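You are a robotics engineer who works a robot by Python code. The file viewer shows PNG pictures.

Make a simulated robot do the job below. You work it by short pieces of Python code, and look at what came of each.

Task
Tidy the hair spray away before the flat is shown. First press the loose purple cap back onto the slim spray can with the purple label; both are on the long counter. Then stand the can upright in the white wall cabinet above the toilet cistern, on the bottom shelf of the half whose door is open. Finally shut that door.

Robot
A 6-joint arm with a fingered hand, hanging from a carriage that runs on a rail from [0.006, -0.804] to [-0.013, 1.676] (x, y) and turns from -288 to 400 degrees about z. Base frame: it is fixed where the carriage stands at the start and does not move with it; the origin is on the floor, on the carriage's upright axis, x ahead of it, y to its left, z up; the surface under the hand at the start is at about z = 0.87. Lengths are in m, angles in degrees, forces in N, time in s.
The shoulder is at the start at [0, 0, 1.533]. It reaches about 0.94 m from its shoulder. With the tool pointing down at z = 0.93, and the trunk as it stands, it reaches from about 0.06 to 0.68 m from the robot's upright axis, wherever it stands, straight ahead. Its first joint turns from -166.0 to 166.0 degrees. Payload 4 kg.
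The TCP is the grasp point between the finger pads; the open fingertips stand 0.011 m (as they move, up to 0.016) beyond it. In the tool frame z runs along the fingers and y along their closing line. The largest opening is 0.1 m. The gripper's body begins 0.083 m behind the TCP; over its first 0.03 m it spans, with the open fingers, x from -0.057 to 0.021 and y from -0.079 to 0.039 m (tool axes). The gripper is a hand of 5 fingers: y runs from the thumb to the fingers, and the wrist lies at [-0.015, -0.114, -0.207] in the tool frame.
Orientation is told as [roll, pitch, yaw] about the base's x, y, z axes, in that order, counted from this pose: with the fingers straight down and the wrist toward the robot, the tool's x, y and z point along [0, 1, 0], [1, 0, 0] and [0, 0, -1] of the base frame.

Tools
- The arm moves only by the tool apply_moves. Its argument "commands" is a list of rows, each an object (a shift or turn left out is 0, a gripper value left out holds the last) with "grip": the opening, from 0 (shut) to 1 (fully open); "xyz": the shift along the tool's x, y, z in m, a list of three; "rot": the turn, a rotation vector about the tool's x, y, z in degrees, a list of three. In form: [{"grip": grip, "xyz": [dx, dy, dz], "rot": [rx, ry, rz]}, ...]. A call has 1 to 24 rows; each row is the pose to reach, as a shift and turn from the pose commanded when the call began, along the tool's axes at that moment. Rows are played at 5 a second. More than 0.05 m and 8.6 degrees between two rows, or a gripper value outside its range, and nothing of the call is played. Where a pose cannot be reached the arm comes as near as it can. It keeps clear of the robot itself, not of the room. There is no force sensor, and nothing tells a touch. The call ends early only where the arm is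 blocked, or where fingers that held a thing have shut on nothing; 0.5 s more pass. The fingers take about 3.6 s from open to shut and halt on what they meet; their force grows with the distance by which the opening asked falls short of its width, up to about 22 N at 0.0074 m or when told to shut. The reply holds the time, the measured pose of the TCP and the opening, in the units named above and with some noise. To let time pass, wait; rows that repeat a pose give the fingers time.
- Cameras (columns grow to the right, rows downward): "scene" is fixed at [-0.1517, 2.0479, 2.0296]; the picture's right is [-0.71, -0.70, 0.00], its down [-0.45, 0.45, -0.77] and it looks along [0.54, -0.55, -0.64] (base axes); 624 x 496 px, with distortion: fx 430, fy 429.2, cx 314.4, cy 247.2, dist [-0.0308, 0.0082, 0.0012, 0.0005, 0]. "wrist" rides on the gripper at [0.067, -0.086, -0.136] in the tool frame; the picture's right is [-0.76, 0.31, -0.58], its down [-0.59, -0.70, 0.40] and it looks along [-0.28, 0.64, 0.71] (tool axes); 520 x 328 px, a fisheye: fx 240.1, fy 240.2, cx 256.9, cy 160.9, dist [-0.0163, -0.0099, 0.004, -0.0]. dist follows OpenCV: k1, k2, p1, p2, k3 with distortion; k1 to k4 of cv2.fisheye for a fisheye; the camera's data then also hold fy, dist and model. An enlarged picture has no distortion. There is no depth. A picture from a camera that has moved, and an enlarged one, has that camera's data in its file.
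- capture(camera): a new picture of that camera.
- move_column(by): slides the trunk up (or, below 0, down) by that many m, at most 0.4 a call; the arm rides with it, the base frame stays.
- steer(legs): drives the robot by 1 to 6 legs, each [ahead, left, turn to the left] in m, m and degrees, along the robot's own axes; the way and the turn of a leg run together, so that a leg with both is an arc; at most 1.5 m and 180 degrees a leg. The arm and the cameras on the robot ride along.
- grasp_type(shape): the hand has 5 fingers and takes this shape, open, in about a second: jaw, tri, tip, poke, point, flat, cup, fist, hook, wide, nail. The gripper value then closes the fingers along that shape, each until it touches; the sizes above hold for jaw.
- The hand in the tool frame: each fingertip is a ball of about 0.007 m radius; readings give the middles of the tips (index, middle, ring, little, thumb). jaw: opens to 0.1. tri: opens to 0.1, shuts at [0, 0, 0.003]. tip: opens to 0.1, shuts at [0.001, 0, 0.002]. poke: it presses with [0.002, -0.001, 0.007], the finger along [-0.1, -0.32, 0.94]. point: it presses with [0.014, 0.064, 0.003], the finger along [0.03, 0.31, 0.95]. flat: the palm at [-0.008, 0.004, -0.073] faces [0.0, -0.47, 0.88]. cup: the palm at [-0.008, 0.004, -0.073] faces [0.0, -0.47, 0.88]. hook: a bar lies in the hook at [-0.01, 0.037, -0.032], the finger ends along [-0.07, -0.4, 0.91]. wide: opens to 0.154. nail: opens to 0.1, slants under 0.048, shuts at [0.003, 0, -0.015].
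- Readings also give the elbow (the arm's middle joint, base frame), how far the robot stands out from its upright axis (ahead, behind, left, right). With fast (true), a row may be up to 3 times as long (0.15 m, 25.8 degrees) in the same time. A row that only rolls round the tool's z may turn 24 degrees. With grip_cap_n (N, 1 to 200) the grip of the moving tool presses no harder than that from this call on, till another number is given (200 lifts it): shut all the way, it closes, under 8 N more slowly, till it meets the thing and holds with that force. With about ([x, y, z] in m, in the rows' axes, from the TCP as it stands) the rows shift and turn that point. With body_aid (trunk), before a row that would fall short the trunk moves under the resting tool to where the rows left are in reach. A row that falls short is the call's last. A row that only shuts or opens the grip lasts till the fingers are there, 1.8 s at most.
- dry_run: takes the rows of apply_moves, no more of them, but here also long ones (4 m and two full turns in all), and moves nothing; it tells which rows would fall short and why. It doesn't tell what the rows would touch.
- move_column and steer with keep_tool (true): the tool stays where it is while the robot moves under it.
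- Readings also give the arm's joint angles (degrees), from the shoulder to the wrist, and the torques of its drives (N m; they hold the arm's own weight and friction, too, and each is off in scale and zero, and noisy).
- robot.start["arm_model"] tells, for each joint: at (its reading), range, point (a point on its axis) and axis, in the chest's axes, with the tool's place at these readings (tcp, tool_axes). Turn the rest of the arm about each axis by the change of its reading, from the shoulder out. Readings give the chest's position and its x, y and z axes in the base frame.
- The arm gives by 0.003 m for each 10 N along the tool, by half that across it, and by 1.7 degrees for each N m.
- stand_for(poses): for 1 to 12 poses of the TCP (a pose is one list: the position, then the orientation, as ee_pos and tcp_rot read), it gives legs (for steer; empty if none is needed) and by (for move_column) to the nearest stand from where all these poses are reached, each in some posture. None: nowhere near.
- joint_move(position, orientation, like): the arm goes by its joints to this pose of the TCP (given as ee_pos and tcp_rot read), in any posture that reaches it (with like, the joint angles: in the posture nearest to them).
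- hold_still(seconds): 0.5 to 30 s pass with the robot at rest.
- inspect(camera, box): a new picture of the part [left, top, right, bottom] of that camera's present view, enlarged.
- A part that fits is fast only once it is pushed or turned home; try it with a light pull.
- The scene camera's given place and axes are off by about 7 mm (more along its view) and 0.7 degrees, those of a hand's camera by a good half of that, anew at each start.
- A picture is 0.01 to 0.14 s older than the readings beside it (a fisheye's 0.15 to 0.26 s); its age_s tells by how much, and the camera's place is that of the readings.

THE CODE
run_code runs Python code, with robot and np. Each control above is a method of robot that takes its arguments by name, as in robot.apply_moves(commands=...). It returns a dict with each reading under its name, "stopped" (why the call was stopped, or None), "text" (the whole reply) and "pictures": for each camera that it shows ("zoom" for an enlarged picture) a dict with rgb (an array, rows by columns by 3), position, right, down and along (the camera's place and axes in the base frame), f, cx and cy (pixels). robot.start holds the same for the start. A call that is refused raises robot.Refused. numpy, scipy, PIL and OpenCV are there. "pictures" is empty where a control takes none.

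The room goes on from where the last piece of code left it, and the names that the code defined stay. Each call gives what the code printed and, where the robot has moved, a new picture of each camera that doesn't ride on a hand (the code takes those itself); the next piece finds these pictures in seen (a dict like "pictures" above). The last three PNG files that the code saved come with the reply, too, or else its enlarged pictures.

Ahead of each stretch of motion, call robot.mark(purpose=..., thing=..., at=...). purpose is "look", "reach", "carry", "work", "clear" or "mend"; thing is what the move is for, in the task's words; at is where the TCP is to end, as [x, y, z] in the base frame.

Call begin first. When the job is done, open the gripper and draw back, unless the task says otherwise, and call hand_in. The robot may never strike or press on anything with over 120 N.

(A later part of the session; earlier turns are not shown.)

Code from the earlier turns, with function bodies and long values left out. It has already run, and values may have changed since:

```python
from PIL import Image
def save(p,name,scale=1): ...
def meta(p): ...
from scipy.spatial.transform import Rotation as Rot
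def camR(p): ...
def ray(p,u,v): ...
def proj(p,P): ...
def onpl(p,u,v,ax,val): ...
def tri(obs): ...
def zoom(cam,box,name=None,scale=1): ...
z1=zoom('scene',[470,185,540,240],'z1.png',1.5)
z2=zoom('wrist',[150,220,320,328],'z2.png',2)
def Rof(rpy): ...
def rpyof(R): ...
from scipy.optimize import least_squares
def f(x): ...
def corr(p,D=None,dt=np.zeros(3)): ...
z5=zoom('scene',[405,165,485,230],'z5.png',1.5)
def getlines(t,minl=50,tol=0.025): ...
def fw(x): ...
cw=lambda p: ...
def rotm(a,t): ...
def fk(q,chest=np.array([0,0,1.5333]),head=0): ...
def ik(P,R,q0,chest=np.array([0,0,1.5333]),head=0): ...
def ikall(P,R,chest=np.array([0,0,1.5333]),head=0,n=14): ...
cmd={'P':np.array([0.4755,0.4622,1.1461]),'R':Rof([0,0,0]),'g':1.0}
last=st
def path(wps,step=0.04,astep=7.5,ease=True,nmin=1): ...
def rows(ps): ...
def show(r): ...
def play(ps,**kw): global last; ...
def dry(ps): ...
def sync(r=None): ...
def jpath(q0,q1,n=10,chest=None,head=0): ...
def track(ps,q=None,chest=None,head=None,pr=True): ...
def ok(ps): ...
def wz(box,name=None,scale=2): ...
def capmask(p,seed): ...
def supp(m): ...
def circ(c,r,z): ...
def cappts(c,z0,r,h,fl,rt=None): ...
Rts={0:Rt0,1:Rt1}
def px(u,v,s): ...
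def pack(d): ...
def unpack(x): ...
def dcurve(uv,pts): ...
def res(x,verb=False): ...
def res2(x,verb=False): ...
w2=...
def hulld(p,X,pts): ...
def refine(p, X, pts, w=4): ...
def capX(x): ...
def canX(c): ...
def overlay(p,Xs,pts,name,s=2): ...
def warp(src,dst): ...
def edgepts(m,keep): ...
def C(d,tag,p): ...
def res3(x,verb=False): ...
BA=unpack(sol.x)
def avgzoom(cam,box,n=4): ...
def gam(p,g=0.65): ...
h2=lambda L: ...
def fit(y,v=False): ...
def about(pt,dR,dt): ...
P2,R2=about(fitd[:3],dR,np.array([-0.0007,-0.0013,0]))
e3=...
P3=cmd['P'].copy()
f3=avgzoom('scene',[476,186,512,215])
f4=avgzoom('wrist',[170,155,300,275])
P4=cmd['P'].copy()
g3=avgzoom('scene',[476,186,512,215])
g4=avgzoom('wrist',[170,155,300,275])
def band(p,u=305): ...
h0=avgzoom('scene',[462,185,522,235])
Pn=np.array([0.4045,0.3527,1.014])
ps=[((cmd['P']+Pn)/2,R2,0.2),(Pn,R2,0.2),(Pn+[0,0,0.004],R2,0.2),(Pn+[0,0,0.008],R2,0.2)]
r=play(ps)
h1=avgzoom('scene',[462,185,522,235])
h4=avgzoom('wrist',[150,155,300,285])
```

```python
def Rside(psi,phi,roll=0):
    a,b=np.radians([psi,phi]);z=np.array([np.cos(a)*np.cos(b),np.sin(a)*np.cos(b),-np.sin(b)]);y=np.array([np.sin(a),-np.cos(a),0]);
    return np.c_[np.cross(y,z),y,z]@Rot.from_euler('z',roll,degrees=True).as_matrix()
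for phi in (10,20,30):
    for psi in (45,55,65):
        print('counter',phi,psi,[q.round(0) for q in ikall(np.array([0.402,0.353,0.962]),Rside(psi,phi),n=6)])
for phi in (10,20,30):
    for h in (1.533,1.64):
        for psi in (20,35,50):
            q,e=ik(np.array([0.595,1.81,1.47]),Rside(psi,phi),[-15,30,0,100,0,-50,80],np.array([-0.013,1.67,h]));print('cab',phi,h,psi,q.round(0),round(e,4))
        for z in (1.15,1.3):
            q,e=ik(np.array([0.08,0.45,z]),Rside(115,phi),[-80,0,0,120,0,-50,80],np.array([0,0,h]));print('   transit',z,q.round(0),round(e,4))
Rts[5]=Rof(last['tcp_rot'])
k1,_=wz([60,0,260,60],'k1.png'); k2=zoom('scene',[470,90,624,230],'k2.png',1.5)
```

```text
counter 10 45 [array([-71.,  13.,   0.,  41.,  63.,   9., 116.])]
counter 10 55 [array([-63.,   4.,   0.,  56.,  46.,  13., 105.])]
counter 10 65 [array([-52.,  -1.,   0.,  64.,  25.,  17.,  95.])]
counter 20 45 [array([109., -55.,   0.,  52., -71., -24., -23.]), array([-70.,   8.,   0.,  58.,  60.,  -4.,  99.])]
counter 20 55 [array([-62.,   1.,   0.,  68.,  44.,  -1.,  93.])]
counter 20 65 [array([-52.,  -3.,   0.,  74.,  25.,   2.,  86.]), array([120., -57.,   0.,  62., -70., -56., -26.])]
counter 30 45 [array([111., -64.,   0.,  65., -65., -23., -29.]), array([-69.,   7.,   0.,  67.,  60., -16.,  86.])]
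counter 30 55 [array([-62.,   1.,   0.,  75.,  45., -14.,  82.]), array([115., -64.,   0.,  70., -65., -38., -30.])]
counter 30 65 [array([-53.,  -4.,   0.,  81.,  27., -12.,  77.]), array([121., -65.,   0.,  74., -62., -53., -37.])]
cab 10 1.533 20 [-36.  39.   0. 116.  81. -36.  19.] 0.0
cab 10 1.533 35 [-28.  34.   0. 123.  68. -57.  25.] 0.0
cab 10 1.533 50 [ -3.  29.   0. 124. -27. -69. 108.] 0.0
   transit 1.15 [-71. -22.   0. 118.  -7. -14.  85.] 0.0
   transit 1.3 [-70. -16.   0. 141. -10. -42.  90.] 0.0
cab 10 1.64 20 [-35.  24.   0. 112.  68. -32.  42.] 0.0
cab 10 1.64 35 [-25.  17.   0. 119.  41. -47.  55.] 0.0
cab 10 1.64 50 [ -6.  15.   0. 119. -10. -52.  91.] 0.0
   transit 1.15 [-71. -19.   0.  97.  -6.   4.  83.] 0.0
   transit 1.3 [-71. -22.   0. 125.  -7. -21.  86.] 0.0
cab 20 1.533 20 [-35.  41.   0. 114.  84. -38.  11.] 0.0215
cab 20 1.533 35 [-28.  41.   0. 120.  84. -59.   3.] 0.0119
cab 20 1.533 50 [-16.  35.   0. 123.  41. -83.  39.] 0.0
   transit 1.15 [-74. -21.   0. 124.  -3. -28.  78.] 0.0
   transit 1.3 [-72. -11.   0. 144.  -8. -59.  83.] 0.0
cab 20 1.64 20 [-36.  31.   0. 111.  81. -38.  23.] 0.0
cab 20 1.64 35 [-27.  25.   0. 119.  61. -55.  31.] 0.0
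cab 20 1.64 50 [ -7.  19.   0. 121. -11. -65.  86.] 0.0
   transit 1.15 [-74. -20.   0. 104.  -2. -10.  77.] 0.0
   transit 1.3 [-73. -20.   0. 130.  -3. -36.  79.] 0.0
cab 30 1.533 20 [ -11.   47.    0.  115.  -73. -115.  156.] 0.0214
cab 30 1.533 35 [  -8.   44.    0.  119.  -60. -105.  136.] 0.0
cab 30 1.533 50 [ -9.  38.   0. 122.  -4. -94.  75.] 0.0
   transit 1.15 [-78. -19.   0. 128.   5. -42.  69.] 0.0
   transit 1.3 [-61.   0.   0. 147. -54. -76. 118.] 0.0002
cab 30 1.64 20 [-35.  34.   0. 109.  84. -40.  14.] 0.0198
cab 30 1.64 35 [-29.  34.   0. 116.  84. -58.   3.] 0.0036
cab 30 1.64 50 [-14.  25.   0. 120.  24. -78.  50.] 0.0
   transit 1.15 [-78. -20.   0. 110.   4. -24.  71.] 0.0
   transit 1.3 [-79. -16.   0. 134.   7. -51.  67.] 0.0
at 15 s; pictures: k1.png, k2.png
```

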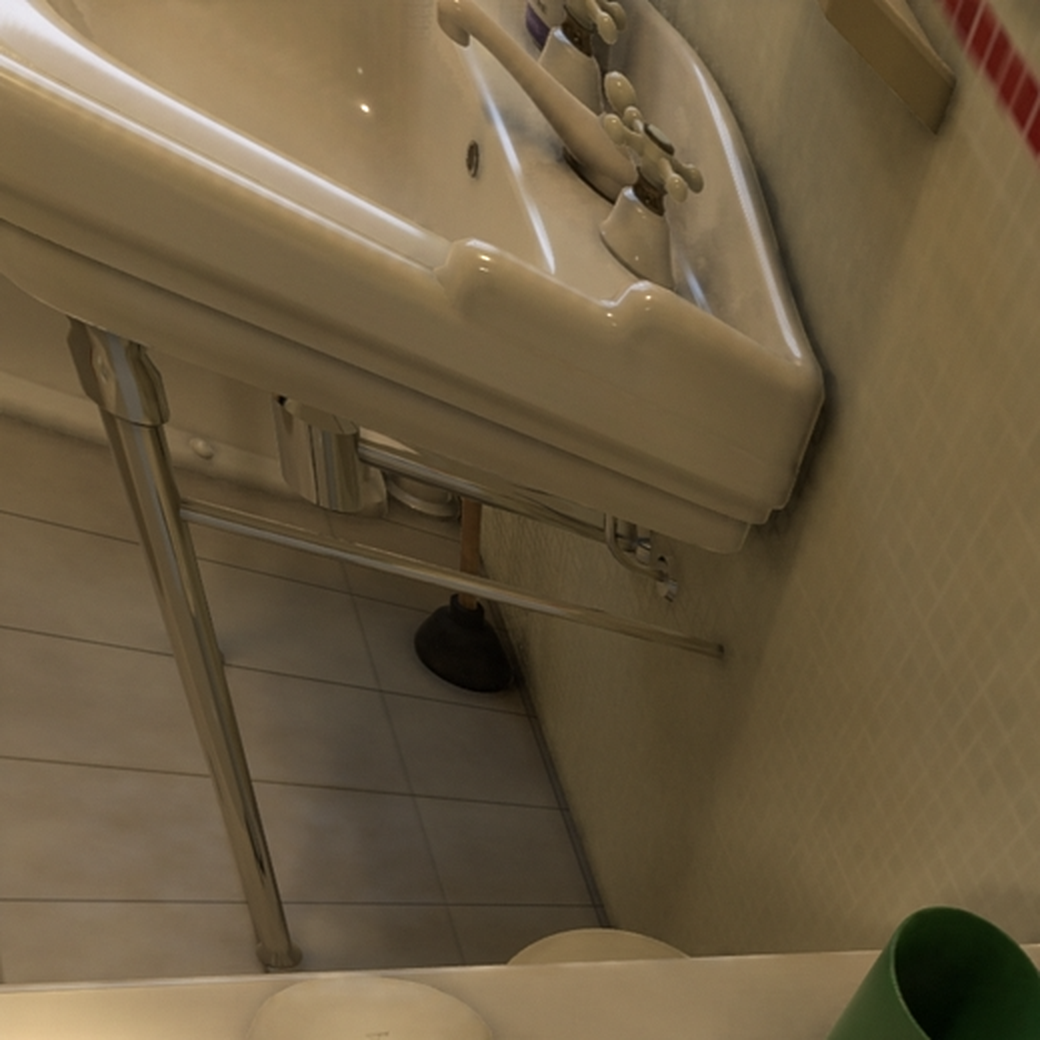

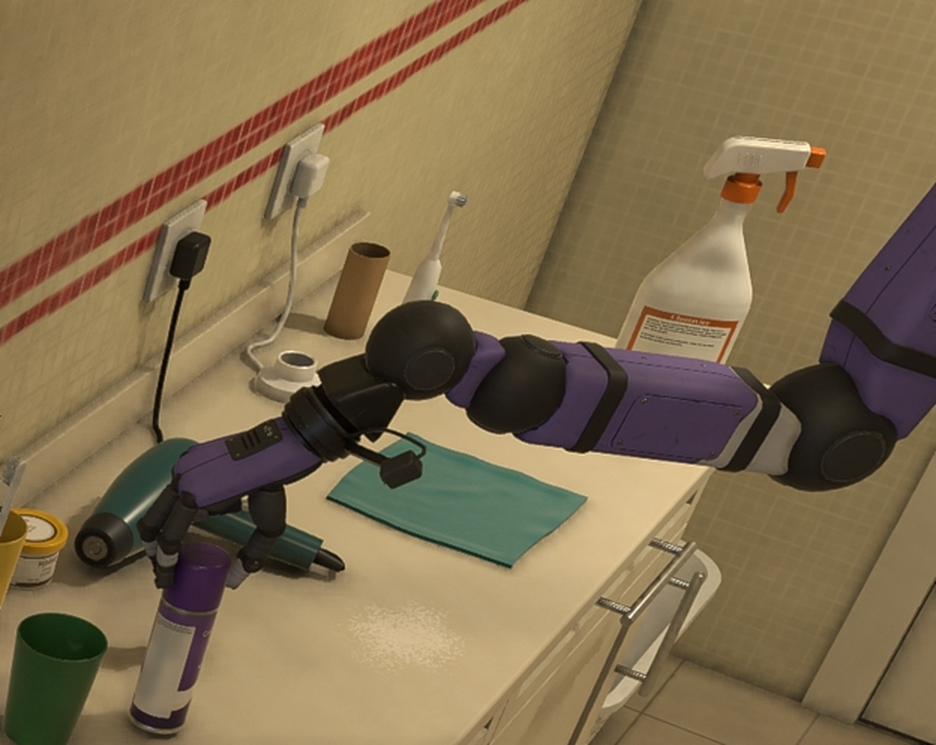

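```python
SC=lambda p:C(BA,'s',p)
br,_=tri([(SC(z1),320/1.5,150/1.5),(C(BA,0,z2),850/2,715/2),(C(BA,2,w2),550/2,592/2)]);print('brush',br,_)
gc,_=tri([(SC(z5),726/1.5,508/1.5),(C(BA,0,z2),346/2,322/2),(C(BA,2,w2),455/2,276/2)]);print('cup',gc,_)
def seg(a,b,r,n=5): return [np.r_[np.array(a)+(np.array(b)-np.array(a))*u,r] for u in np.linspace(0,1,n)]
def hand(g):
    w=0.007+0.05*g;S=[]
    for x in(0.009,-0.009): S+=seg([x,w,0.003],[x*1.4,0.04+0.018*g,-0.035],0.009)+seg([x*1.4,0.04+0.018*g,-0.035],[x*1.4,0.025,-0.08],0.011)
    S+=seg([0,-w,0.003],[0,-0.03-0.03*g,-0.022],0.010)+seg([0,-0.03-0.03*g,-0.022],[0,-0.05,-0.06],0.012)+seg([0,-0.05,-0.06],[0,-0.035,-0.1],0.017)
    S+=seg([-0.024,-0.016,-0.037],[-0.029,0.028,-0.04],0.01)+seg([-0.034,-0.014,-0.043],[-0.048,0.025,-0.05],0.01)+seg([-0.048,0.025,-0.05],[-0.046,0.01,-0.09],0.011)
    for x in(0.005,-0.017,-0.04): S+=seg([x,0.015,-0.088],[x,-0.045,-0.125],0.018)
    S+=seg([-0.015,-0.055,-0.13],[-0.015,-0.09,-0.175],0.038,3)+[np.r_[0.072,-0.092,-0.143,0.025]]
    return np.array(S)
def world(P,R,g):
    H=hand(g);return np.c_[H[:,:3]@R.T+P,H[:,3]]
def dcyl(S,c,r,z0,z1):
    a=np.hypot(S[:,0]-c[0],S[:,1]-c[1])-r;b=np.maximum(z0-S[:,2],S[:,2]-z1)
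    return (np.where((a>0)|(b>0),np.hypot(np.maximum(a,0),np.maximum(b,0)),np.maximum(a,b))-S[:,3]).min()
cxy=np.array([0.4025,0.3545])
sm=lambda u:u*u*(3-2*u)
Pg=np.r_[cxy,0.962];PHI=15;Rg=Rside(50,PHI)
reg=[]
N=16
for i in range(1,N+1):
    u=i/N;v=0.75*u+0.25*sm(u)
    R=Rside(128.8+(50-128.8)*v,90+(PHI-90)*v)
    P=np.r_[cxy,1.017+(0.962-1.017)*sm(np.clip((u-0.3)/0.7,0,1))]-R[:,2]*0.022*np.sin(np.pi*u)
    reg.append((P,R,0.88 if u<0.8 else 0.88-(u-0.8)*0.9))
qs,em=track(reg,pr=False)
pR=cmd['R']
for (P,R,g),q in zip(reg,qs):
    S=world(P,R,g);print(P.round(3),q.round(0),round(np.degrees(Rot.from_matrix(R@pR.T).magnitude()),1),'can %.3f brush %.3f cup %.3f top %.3f'%(dcyl(S,cxy,0.0235,0.867,1.036),dcyl(S,br,0.021,0.867,br[2]+0.01),dcyl(S,gc,0.039,0.867,gc[2]),(S[:,2]-S[:,3]).min()-0.867));pR=R
print(em);ok(reg)
```

```text
brush [0.4377 0.2439 0.9657] [np.float64(0.0001515612135450898), np.float64(0.0004938424450963767), np.float64(0.00040740725866507296)]
cup [0.4654 0.4405 0.9693] [np.float64(0.00083671969108975), np.float64(0.0011399477830453303), np.float64(0.0005024555684052679)]
[0.403 0.354 1.021] [-39.   9.   0.  97.  -1. -69.   7.] 6.8 can 0.012 brush 0.090 cup 0.043 top 0.141
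[0.403 0.354 1.025] [-37.   8.   0.  98.  -6. -69.  16.] 6.0 can 0.015 brush 0.092 cup 0.048 top 0.145
[0.404 0.352 1.029] [-36.   8.   0.  99. -10. -68.  24.] 6.4 can 0.017 brush 0.090 cup 0.054 top 0.148
[0.404 0.35  1.032] [-34.   7.   0. 100. -13. -66.  33.] 6.8 can 0.018 brush 0.087 cup 0.059 top 0.150
[0.404 0.348 1.034] [-33.   5.   0. 101. -14. -63.  39.] 7.2 can 0.018 brush 0.081 cup 0.064 top 0.152
[0.404 0.345 1.033] [-33.   3.   0. 102. -12. -60.  45.] 7.4 can 0.018 brush 0.072 cup 0.067 top 0.151
[0.403 0.343 1.03 ] [-33.   0.   0. 102.  -9. -55.  49.] 7.6 can 0.018 brush 0.061 cup 0.069 top 0.146
[0.402 0.341 1.024] [-35.  -2.   0. 102.  -4. -49.  53.] 7.6 can 0.019 brush 0.048 cup 0.069 top 0.140
[0.401 0.34  1.015] [-37.  -5.   0. 101.   1. -42.  57.] 7.6 can 0.019 brush 0.034 cup 0.069 top 0.131
[0.399 0.34  1.006] [-40.  -6.   0.  98.   8. -34.  61.] 7.6 can 0.019 brush 0.021 cup 0.068 top 0.121
[0.398 0.341 0.996] [-45.  -7.   0.  95.  15. -26.  66.] 7.4 can 0.019 brush 0.014 cup 0.068 top 0.110
[0.398 0.342 0.986] [-50.  -7.   0.  90.  22. -18.  72.] 7.2 can 0.019 brush 0.018 cup 0.068 top 0.094
[0.398 0.345 0.977] [-55.  -5.   0.  83.  30. -11.  79.] 6.8 can 0.018 brush 0.012 cup 0.068 top 0.080
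[0.398 0.348 0.97 ] [-60.  -3.   0.  76.  38.  -5.  87.] 6.4 can 0.014 brush 0.013 cup 0.067 top 0.067
[0.4   0.351 0.965] [-64.   1.   0.  67.  46.  -0.  94.] 6.0 can 0.011 brush 0.016 cup 0.066 top 0.057
[0.402 0.354 0.962] [-67.   6.   0.  58.  53.   4. 102.] 5.4 can 0.009 brush 0.020 cup 0.060 top 0.051
5.841443394375087e-12
every row is in reach
at 15 s; pictures: scene
```

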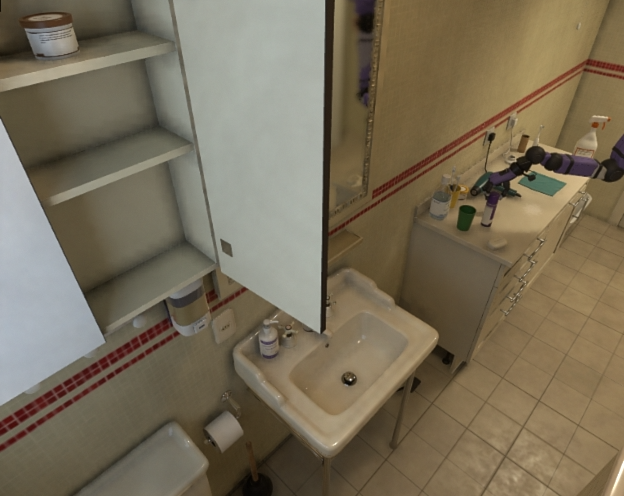

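```python
def mkreg(N=16,lead=0.12,u0=0.45,pe=47):
    out=[]
    for i in range(1,N+1):
        u=i/N;v=0.75*u+0.25*sm(u);v1=v+lead*np.sin(np.pi*v)*v*1.5
        R=Rside(128.8+(pe-128.8)*min(v1,1),90+(PHI-90)*v)
        P=np.r_[cxy,1.017+(0.962-1.017)*sm(np.clip((u-u0)/(1-u0),0,1))]-R[:,2]*0.016*np.sin(np.pi*u)
        out.append((P,R,0.85 if u<0.8 else 0.85-(u-0.8)*0.8))
    return out
reg=mkreg();qs,em=track(reg,pr=False);pR=cmd['R']
for (P,R,g),q in zip(reg,qs):
    S=world(P,R,g);print(P.round(3),q.round(0),round(np.degrees(Rot.from_matrix(R@pR.T).magnitude()),1),'can %.3f brush %.3f cup %.3f top %.3f'%(dcyl(S,cxy,0.0235,0.867,1.036),dcyl(S,br,0.021,0.867,br[2]+0.01),dcyl(S,gc,0.039,0.867,gc[2]),(S[:,2]-S[:,3]).min()-0.867));pR=R
print(em);ok(reg)
```

```text
[0.403 0.354 1.02 ] [-39.   9.   0.  97.  -0. -69.   6.] 7.0 can 0.011 brush 0.090 cup 0.043 top 0.140
[0.403 0.354 1.023] [-38.   8.   0.  98.  -3. -68.  14.] 6.4 can 0.012 brush 0.090 cup 0.047 top 0.143
[0.403 0.353 1.026] [-37.   7.   0.  99.  -5. -67.  22.] 7.1 can 0.014 brush 0.088 cup 0.051 top 0.145
[0.404 0.351 1.028] [-37.   6.   0. 100.  -4. -66.  28.] 7.7 can 0.016 brush 0.083 cup 0.056 top 0.146
[0.403 0.35  1.029] [-37.   4.   0. 101.  -1. -63.  34.] 8.3 can 0.016 brush 0.076 cup 0.061 top 0.147
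[0.403 0.348 1.03 ] [-39.   2.   0. 102.   5. -60.  39.] 8.6 can 0.016 brush 0.069 cup 0.066 top 0.147
[0.402 0.346 1.03 ] [-41.  -0.   0. 103.  11. -55.  43.] 8.8 can 0.016 brush 0.062 cup 0.071 top 0.147
[0.401 0.345 1.028] [-45.  -2.   0. 103.  18. -49.  48.] 8.7 can 0.017 brush 0.054 cup 0.075 top 0.145
[0.4   0.344 1.023] [-49.  -4.   0. 101.  25. -43.  53.] 8.4 can 0.017 brush 0.044 cup 0.077 top 0.138
[0.398 0.344 1.014] [-53.  -4.   0.  98.  31. -35.  59.] 8.0 can 0.017 brush 0.035 cup 0.076 top 0.129
[0.398 0.345 1.003] [-57.  -4.   0.  93.  37. -28.  67.] 7.4 can 0.017 brush 0.030 cup 0.075 top 0.117
[0.397 0.346 0.992] [-60.  -3.   0.  87.  42. -20.  74.] 6.7 can 0.016 brush 0.022 cup 0.073 top 0.100
[0.398 0.348 0.981] [-63.  -1.   0.  79.  47. -14.  82.] 6.0 can 0.016 brush 0.015 cup 0.072 top 0.083
[0.399 0.35  0.972] [-66.   1.   0.  71.  51.  -7.  90.] 5.4 can 0.013 brush 0.016 cup 0.068 top 0.069
[0.401 0.352 0.965] [-68.   5.   0.  62.  54.  -2.  98.] 4.8 can 0.011 brush 0.018 cup 0.063 top 0.058
[0.402 0.354 0.962] [-69.   8.   0.  54.  58.   3. 105.] 4.2 can 0.008 brush 0.021 cup 0.058 top 0.051
1.87725376346064e-11
every row is in reach
at 15 s; pictures: scene
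```

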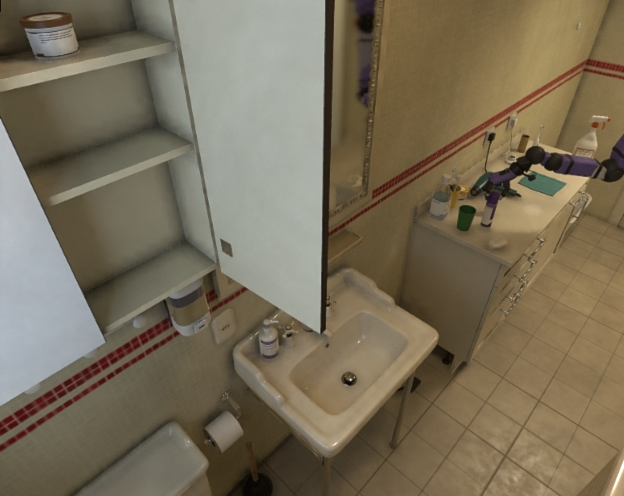

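```python
robot.mark(purpose='clear',thing='purple cap',at=[0.4045,0.3527,1.0152])
Pd=np.array([0.4045,0.3530,1.0150])
r=play([(Pd+[0,0,0.003],R2,0.2),(Pd,R2,0.2),(Pd,R2,0.8)]); print(r['fingertips'])
Rts[6]=Rof(last['tcp_rot'])
m3=avgzoom('scene',[462,185,522,235]);save(gam(m3),'c3.png',2)
m4=avgzoom('wrist',[150,155,300,285]);save(gam(m4),'c4.png',2)
```

```text
t 16.7 stop None pos [0.4042, 0.3514, 1.0126] rot [-1.9, -1.1, 38.8] w 0.0801 q [-42.2, 8.5, 0.0, 96.2, 9.0, -66.5, -6.7] tq [1.04, 14.5, 1.44, 7.97, -0.23, 1.14, -0.06] chest [0.0002, -0.0004, 1.5333]
[[0.0085, 0.045, 0.0025], [-0.0093, 0.0468, 0.0039], [-0.0231, -0.0172, -0.0414], [-0.0333, -0.0159, -0.0506], [0.0005, -0.0475, 0.0036]]
at 17 s; pictures: scene, c3.png, c4.png
```

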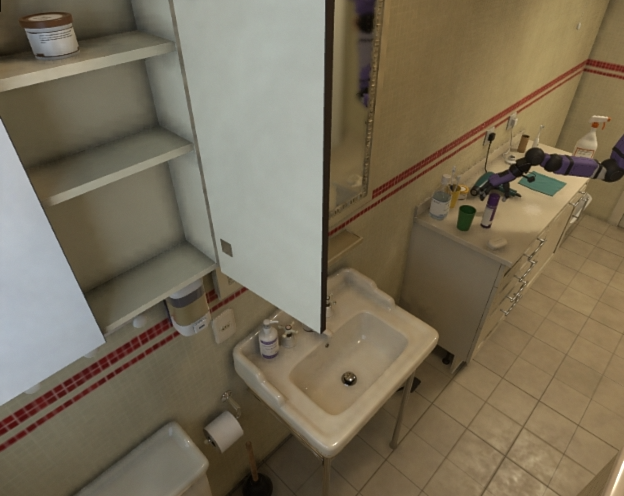

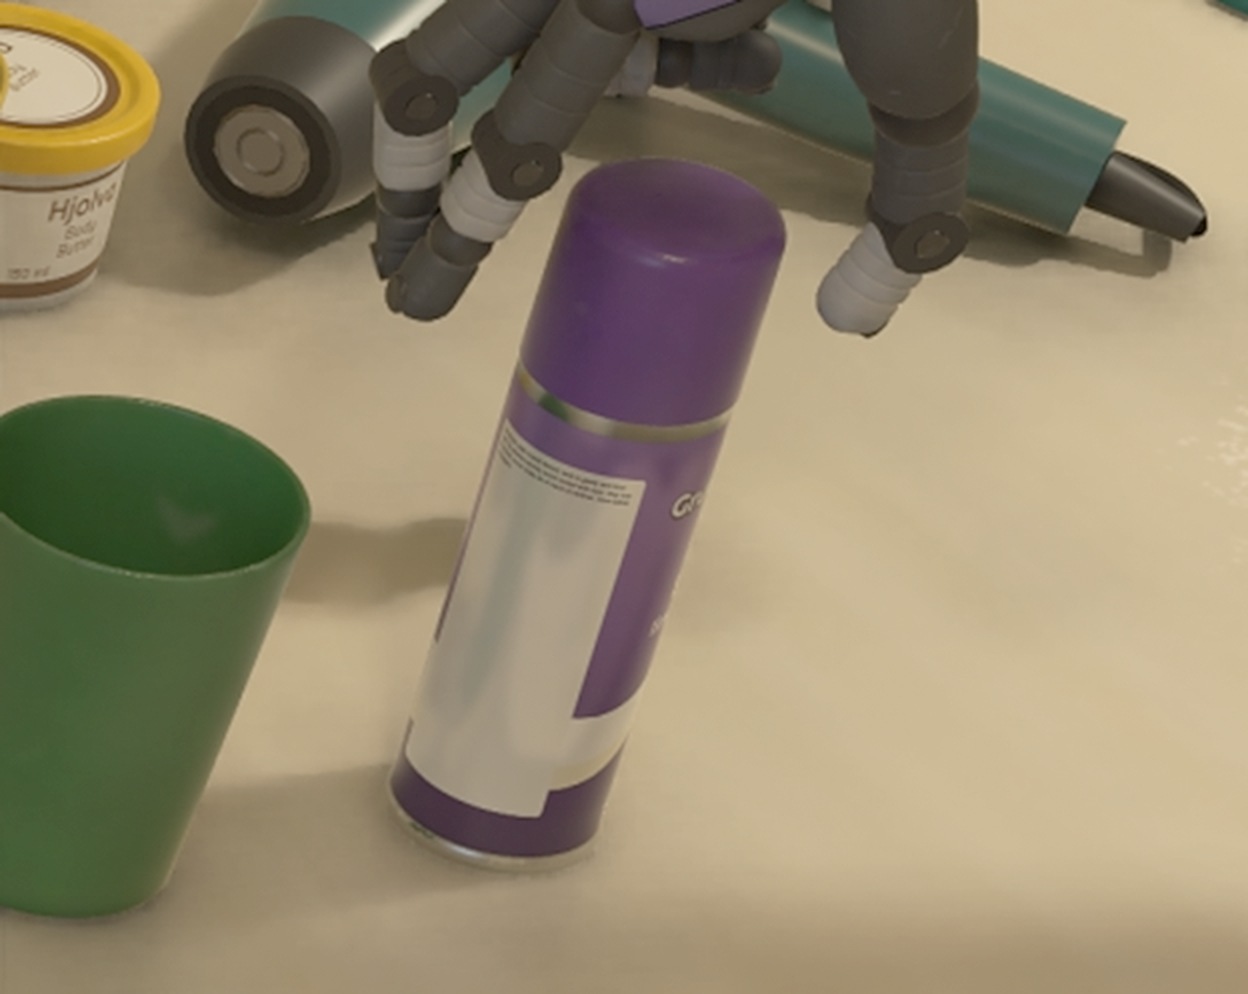

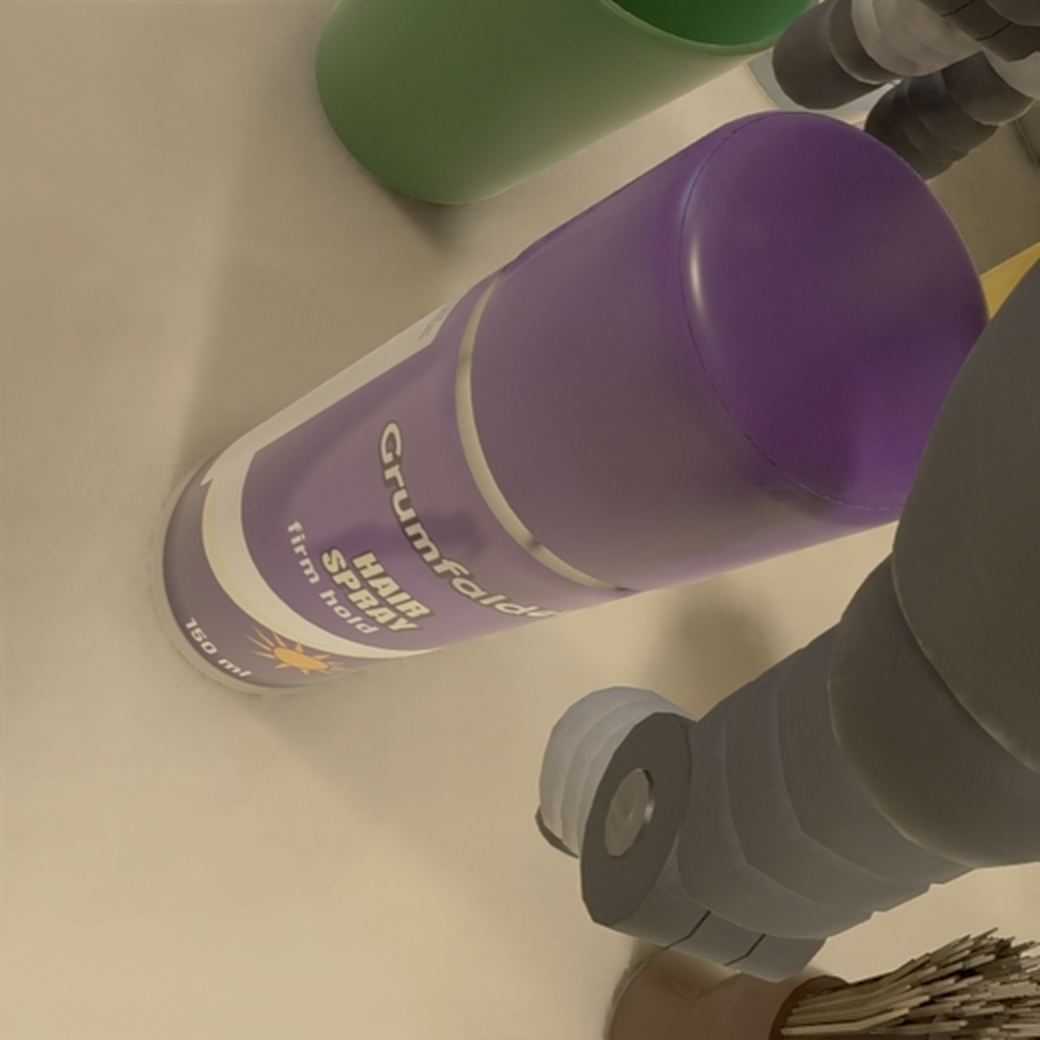

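```python
CS=SC(m3);CW=C(BA,6,m4)
def fc(c):
    X=np.vstack([circ(c,0.023,0.867),circ(c,0.023,1.03)])
    return np.r_[hulld(CS,X,h2([(519,362),(460,565),(402,745),(735,405),(672,600),(610,800)]))*2,hulld(CW,X,h2([(260,424),(380,347),(480,281),(380,668),(500,633),(610,602)]))]
s=least_squares(fc,[0.40,0.355],x_scale=0.001);print(s.x,s.fun.round(1))
cxy=s.x+[0.0003,0.0]
reg=mkreg(N=17,lead=0.11);qs,em=track(reg,pr=False)
robot.mark(purpose='reach',thing='spray can',at=reg[-1][0].tolist())
if em<1e-3 and np.linalg.norm(cxy-[0.4015,0.3555])<0.006 and ok(reg):
    r=play(reg);Rts[7]=Rof(last['tcp_rot']);print(r['fingertips'])
    n3=avgzoom('scene',[462,180,532,236]);save(gam(n3),'c3.png',2)
    w3=robot.capture(camera='wrist')['pictures']['wrist']; save(gam(w3),'w2.png',2)
    n4=avgzoom('wrist',[140,130,340,310]);save(gam(n4),'c4.png',2)
```

```text
[0.3975 0.3552] [ 0.4 -1.5  2.3  0.2 -0.3  1.7  0.  -0.7 -0.6  0.4 -0.6 -1. ]
every row is in reach
t 20.6 stop None pos [0.3981, 0.3549, 0.9614] rot [75.4, 0.0, -43.2] w 0.0669 q [-69.9, 8.6, 0.0, 52.3, 59.0, 3.1, 106.2] tq [0.05, 10.82, 1.5, 6.63, 1.05, 1.48, -0.12] chest [0.0002, -0.0004, 1.5333]
[[0.009, 0.0402, 0.0043], [-0.0091, 0.0392, 0.0046], [-0.0246, -0.017, -0.0424], [-0.0333, -0.0159, -0.0506], [0.0004, -0.0356, 0.0037]]
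at 21 s; pictures: scene, c3.png, w2.png, c4.png
```

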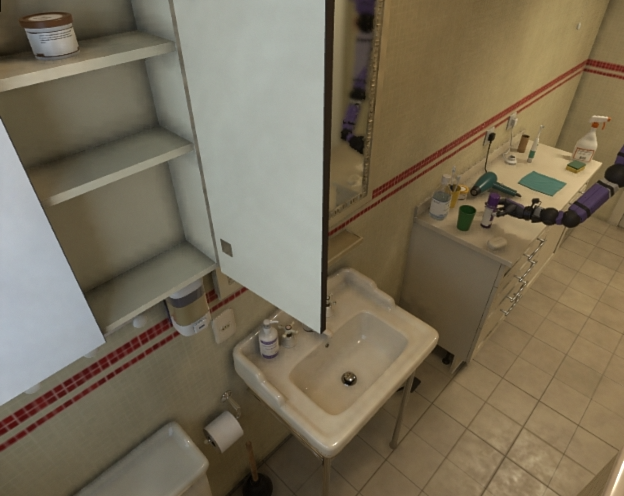

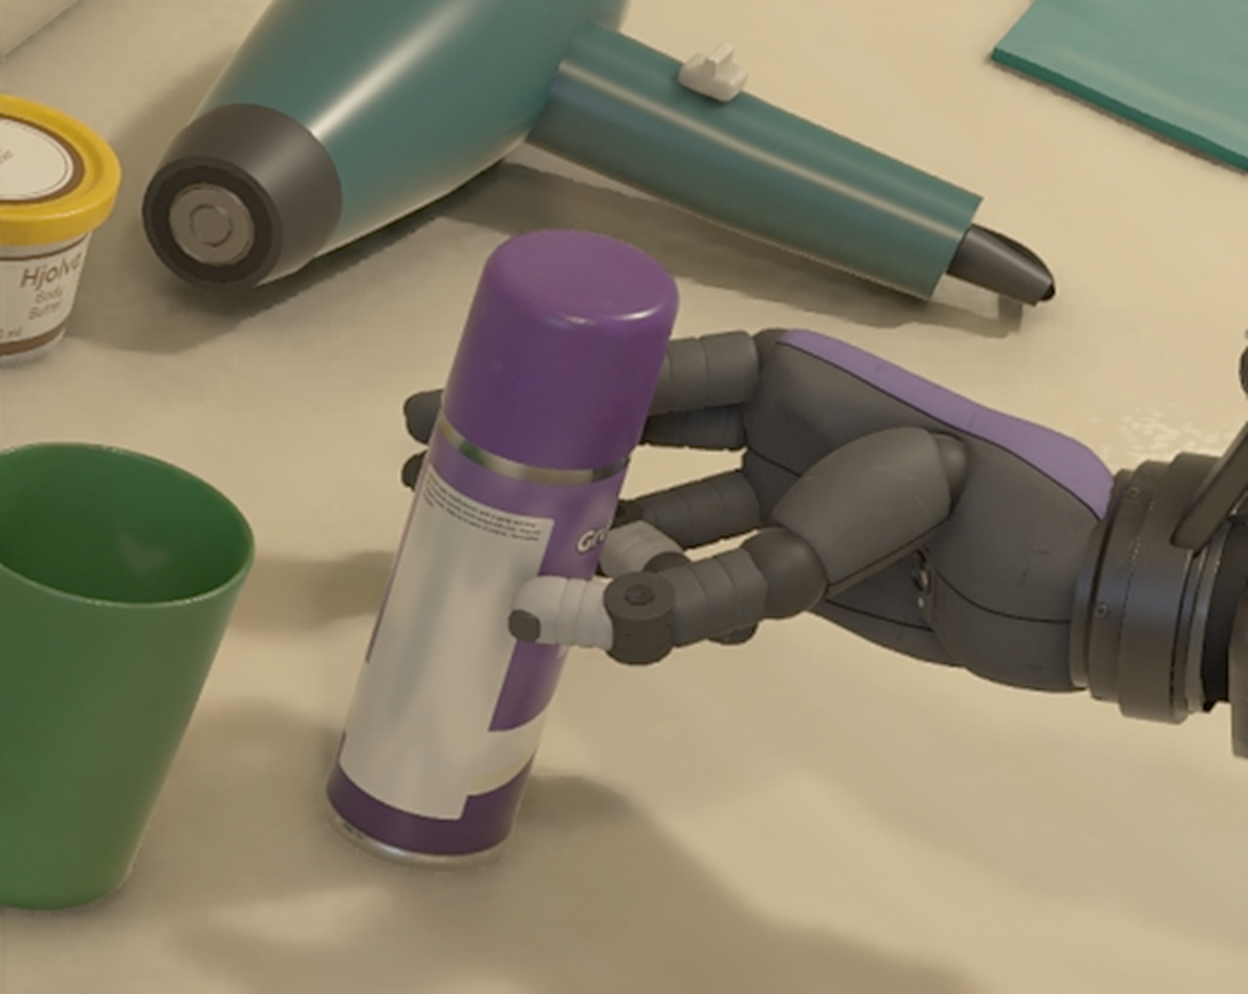

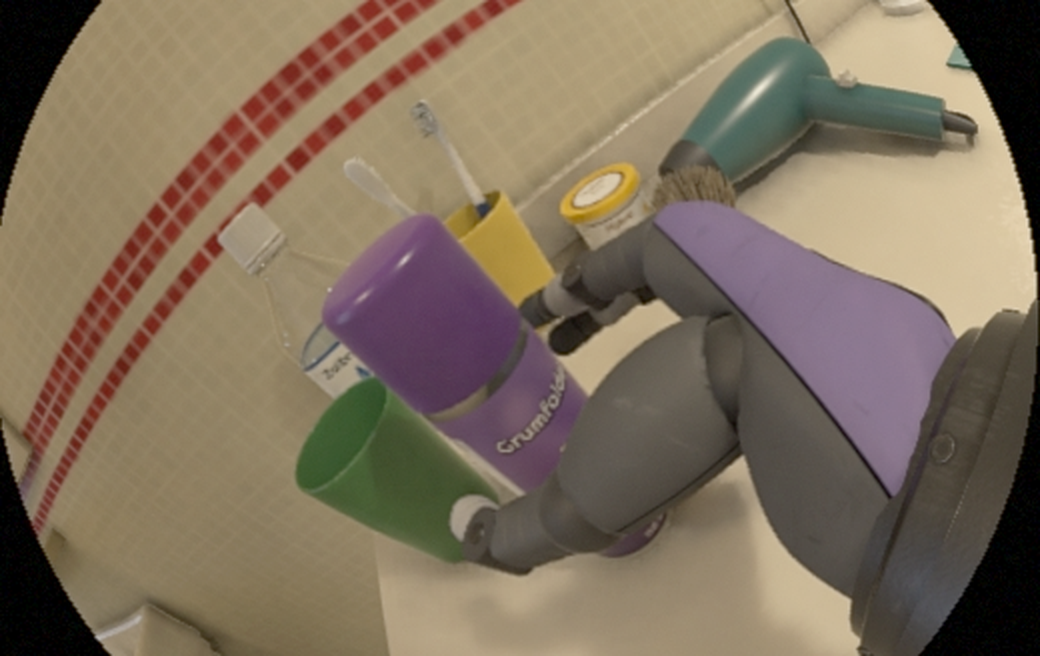

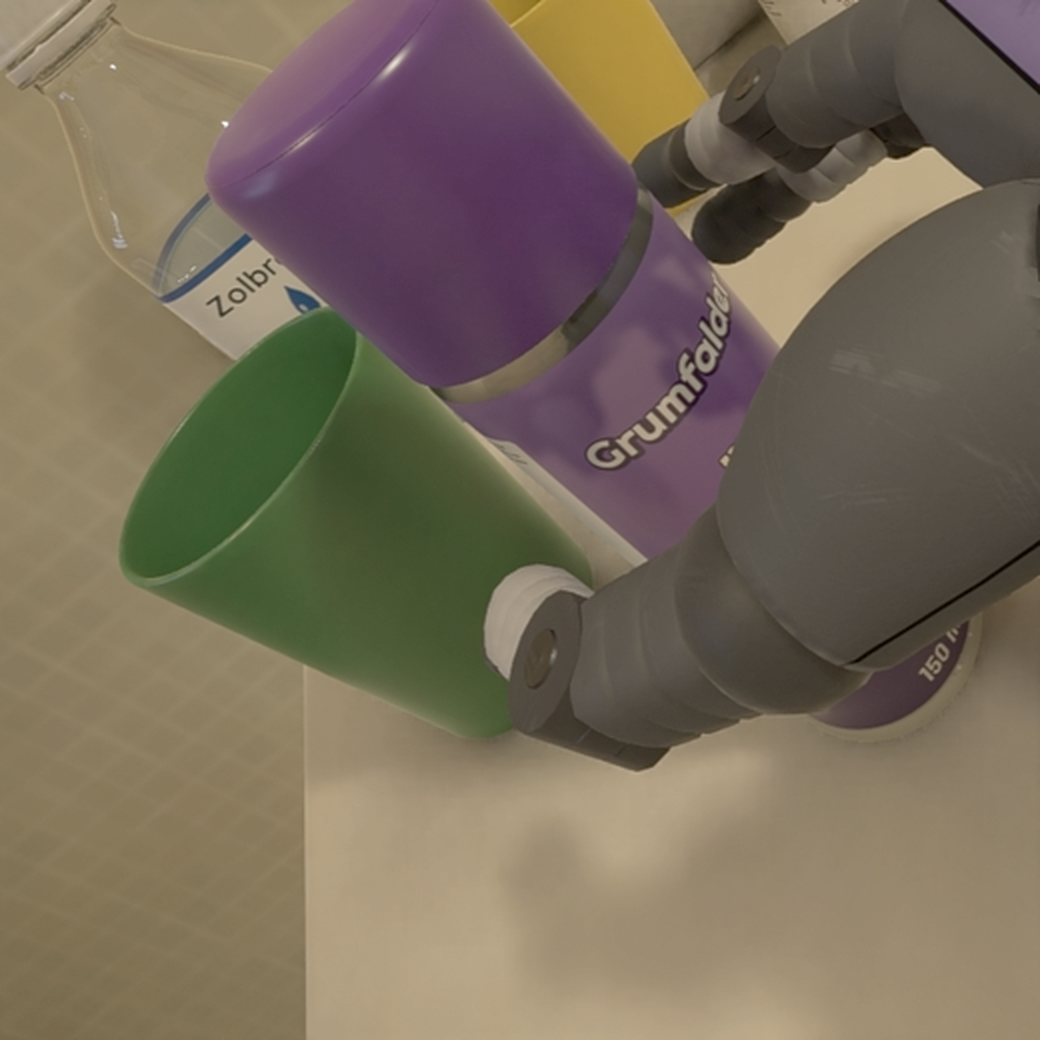

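```python
CW=C(BA,7,n4)
def fc(c):
    X=np.vstack([circ(c,0.023,0.867),circ(c,0.023,1.03)])
    return hulld(CW,X,h2([(520,39),(590,121),(690,240),(770,337),(250,236),(340,313),(480,431),(620,538)]))
s=least_squares(fc,[0.40,0.355],x_scale=0.001);off=Rts[7].T@(np.r_[s.x,last['ee_pos'][2]]-last['ee_pos']);print(s.x,s.fun.round(1),off)
if np.abs(off).max()<0.006:
    Pg=cmd['P']+cmd['R']@np.array([0,off[1]*0.7,(off[2]-0.002)*0.7]);Pg[2]=cmd['P'][2]
    r=play([(Pg,cmd['R'],0.6),(Pg,cmd['R'],0.25)]);print(r['fingertips']);rg=last;Rts[8]=Rof(last['tcp_rot'])
    n5=avgzoom('scene',[462,180,532,236]);save(gam(n5),'c3.png',2)
    n6=avgzoom('wrist',[140,100,360,310]);save(gam(n6),'c4.png',2)
```

```text
[0.398  0.3563] [ 1.4  0.9 -0.5 -2.2  0.7  1.1  1.  -3.3] [ 0.0002 -0.001   0.0009]
t 22.1 stop None pos [0.3968, 0.3548, 0.9603] rot [75.2, 0.0, -43.1] w 0.0382 q [-70.1, 8.4, 0.0, 52.6, 59.2, 2.8, 106.0] tq [0.5, 11.27, 1.05, 7.05, 1.0, 1.61, -0.18] chest [0.0002, -0.0004, 1.5333]
[[0.0077, 0.0246, 0.0042], [-0.0082, 0.0261, 0.0029], [-0.0232, -0.0189, -0.047], [-0.0315, -0.0173, -0.0559], [0.0003, -0.0314, 0.0031]]
at 22 s; pictures: scene, c3.png, c4.png
```

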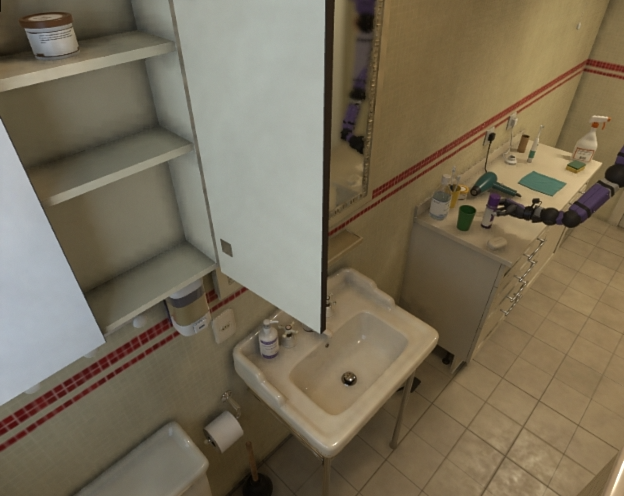

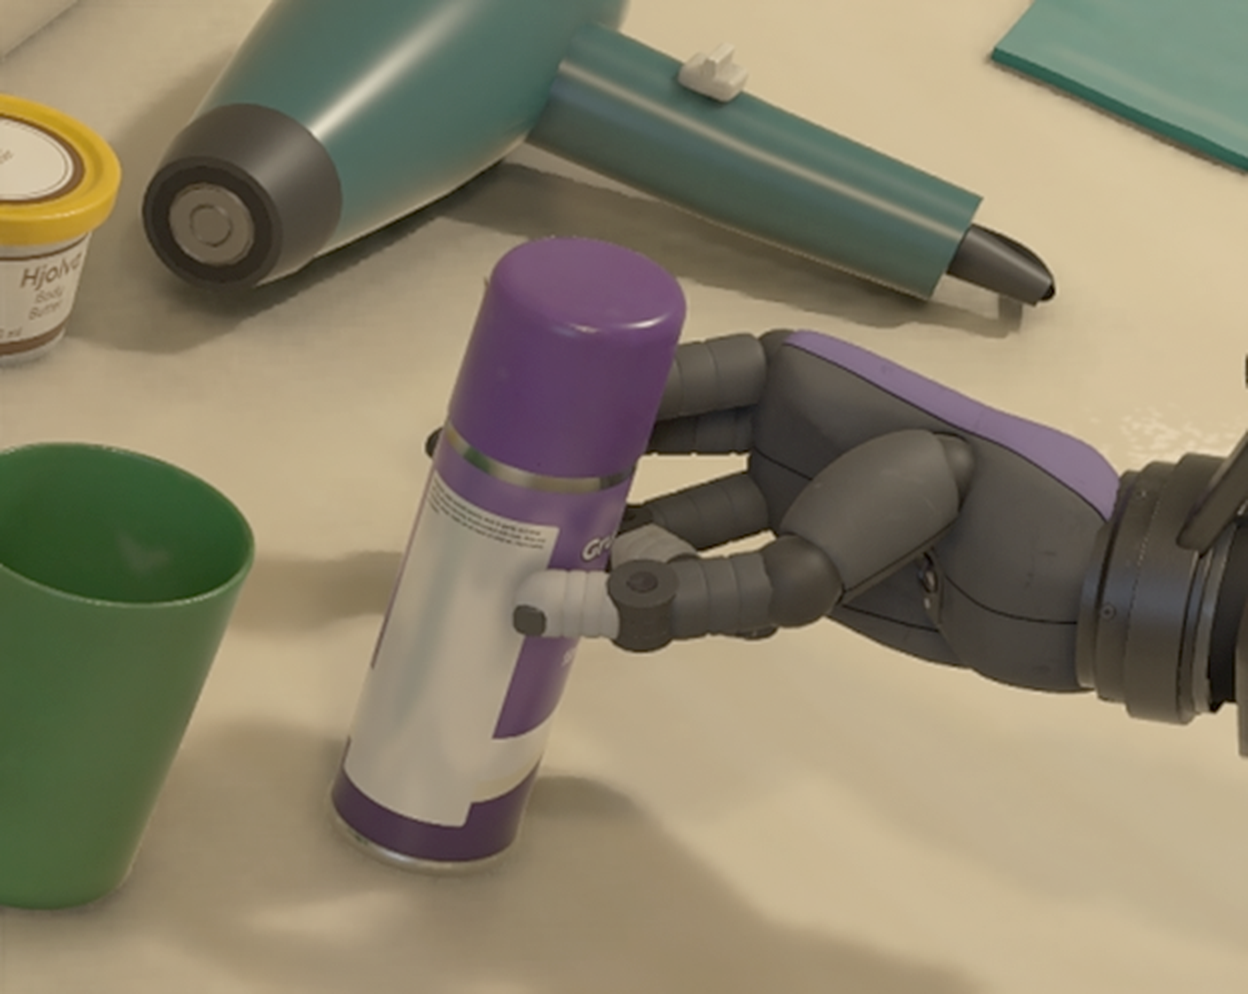

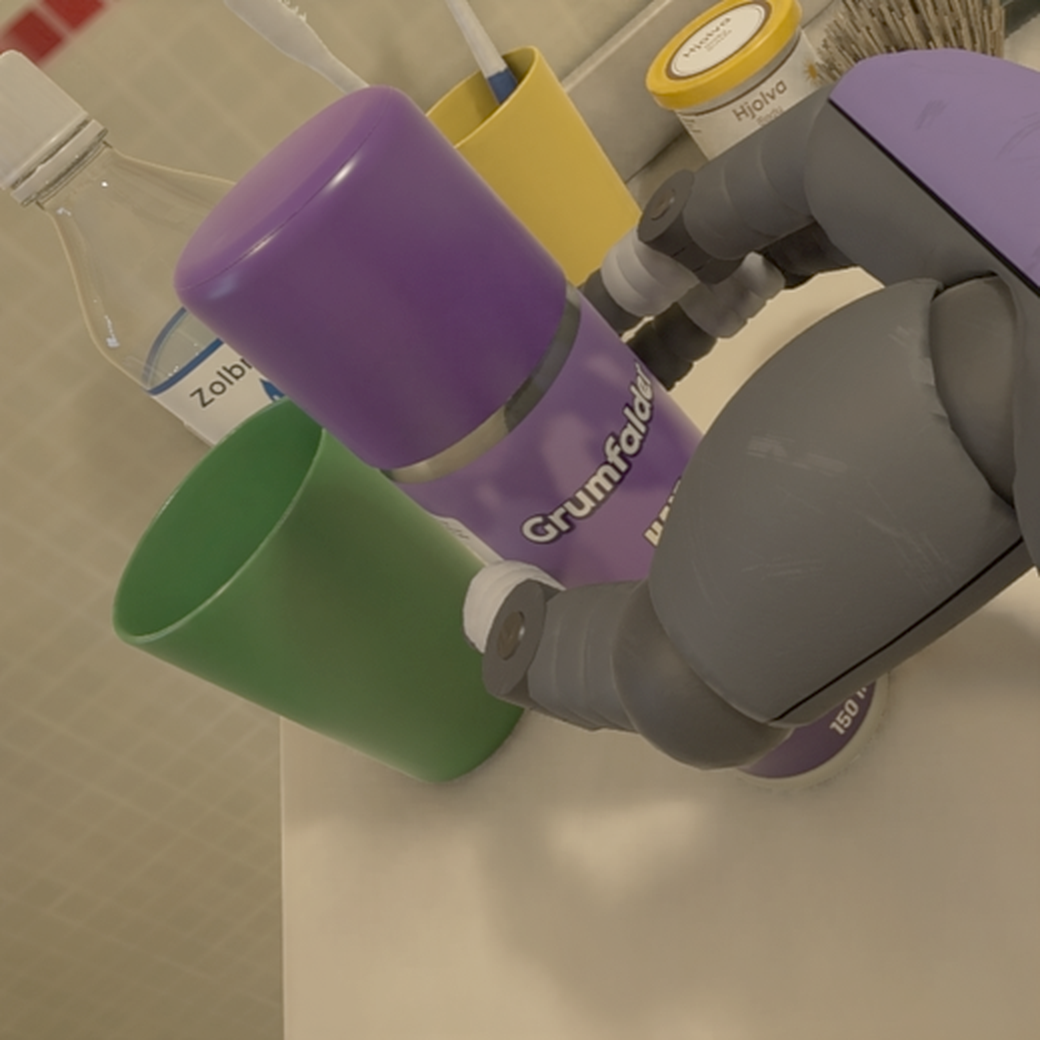

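```python
robot.mark(purpose='carry',thing='spray can',at=[0.07,0.46,1.28])
ps=path([([0.388,0.355,1.03],Rside(51,PHI)),([0.30,0.405,1.16],Rside(76,PHI)),([0.07,0.46,1.28],Rside(112,PHI))],step=0.042)
qs,em=track(ps)
if em<1e-3 and ok(ps):
    r=play(ps);print(r['text']);Rts[9]=Rof(last['tcp_rot'])
    w4=robot.capture(camera='wrist')['pictures']['wrist']; save(gam(w4),'w2.png',2)
    n7=avgzoom('wrist',[140,100,360,310]);save(gam(n7),'c4.png',2)
```

```text
[0.395 0.355 0.986] [-69.   4.   0.  65.  57.  -1.  99.] 0.0
[0.388 0.355 1.029] [-69.  -1.   0.  80.  55.  -6.  90.] 0.0
[0.373 0.362 1.07 ] [-67.  -7.   0.  94.  47. -10.  83.] 0.0
[0.349 0.378 1.107] [-67. -10.   0. 104.  41. -15.  78.] 0.0
[0.319 0.396 1.141] [-68. -12.   0. 112.  36. -20.  75.] 0.0
[0.289 0.409 1.169] [-68. -13.   0. 118.  30. -25.  73.] 0.0
[0.257 0.42  1.195] [-69. -15.   0. 124.  26. -29.  72.] 0.0
[0.221 0.43  1.219] [-71. -15.   0. 129.  22. -34.  72.] 0.0
[0.182 0.44  1.24 ] [-74. -16.   0. 133.  19. -38.  72.] 0.0
[0.14  0.449 1.259] [-77. -16.   0. 136.  17. -41.  72.] 0.0
[0.094 0.456 1.274] [-82. -15.   0. 138.  16. -45.  72.] 0.0
[0.07 0.46 1.28] [-85. -15.   0. 139.  16. -46.  72.] 0.0
every row is in reach
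t 25.0 stop None pos [0.0724, 0.4579, 1.2785] rot [75.0, 0.0, 21.8] w 0.036 q [-84.5, -14.9, 0.0, 139.3, 14.9, -45.6, 72.3] tq [-0.56, 5.11, 1.52, 8.06, -0.39, 1.91, -0.1] chest [0.0002, -0.0004, 1.5333]
t: 25.0
ee_pos: [0.0724, 0.4579, 1.2785]
tcp_rot: [75.0, 0.0, 21.8]
gripper_width: 0.036
shape: tri
fingertips: [[0.0077, 0.0246, 0.0042], [-0.0094, 0.0254, 0.0041], [-0.024, -0.0202, -0.0541], [-0.0319, -0.0172, -0.0626], [0.0001, -0.0326, 0.002]]
joint angles: [-84.5, -14.9, 0.0, 139.3, 14.9, -45.6, 72.3]
joint torques: [-0.56, 5.11, 1.52, 8.06, -0.39, 1.91, -0.1]
elbow: [-0.0096, -0.0591, 1.1652]
joints allow a turn about the tool's z of: [10.0, -120.0]
trunk travel left (down, up): [-0.486, 0.114]
robot x, y, heading: [0.0022, 0.0055, -0.0]
stands out: [0.267, 0.094, 0.485, 0.132]
chest position: [0.0002, -0.0004, 1.5333]
chest axes: [[1.0, 0.0, 0.0], [0.0, 1.0, 0.0], [0.0, 0.0, 1.0]]
at 25 s; pictures: scene, w2.png, c4.png
```

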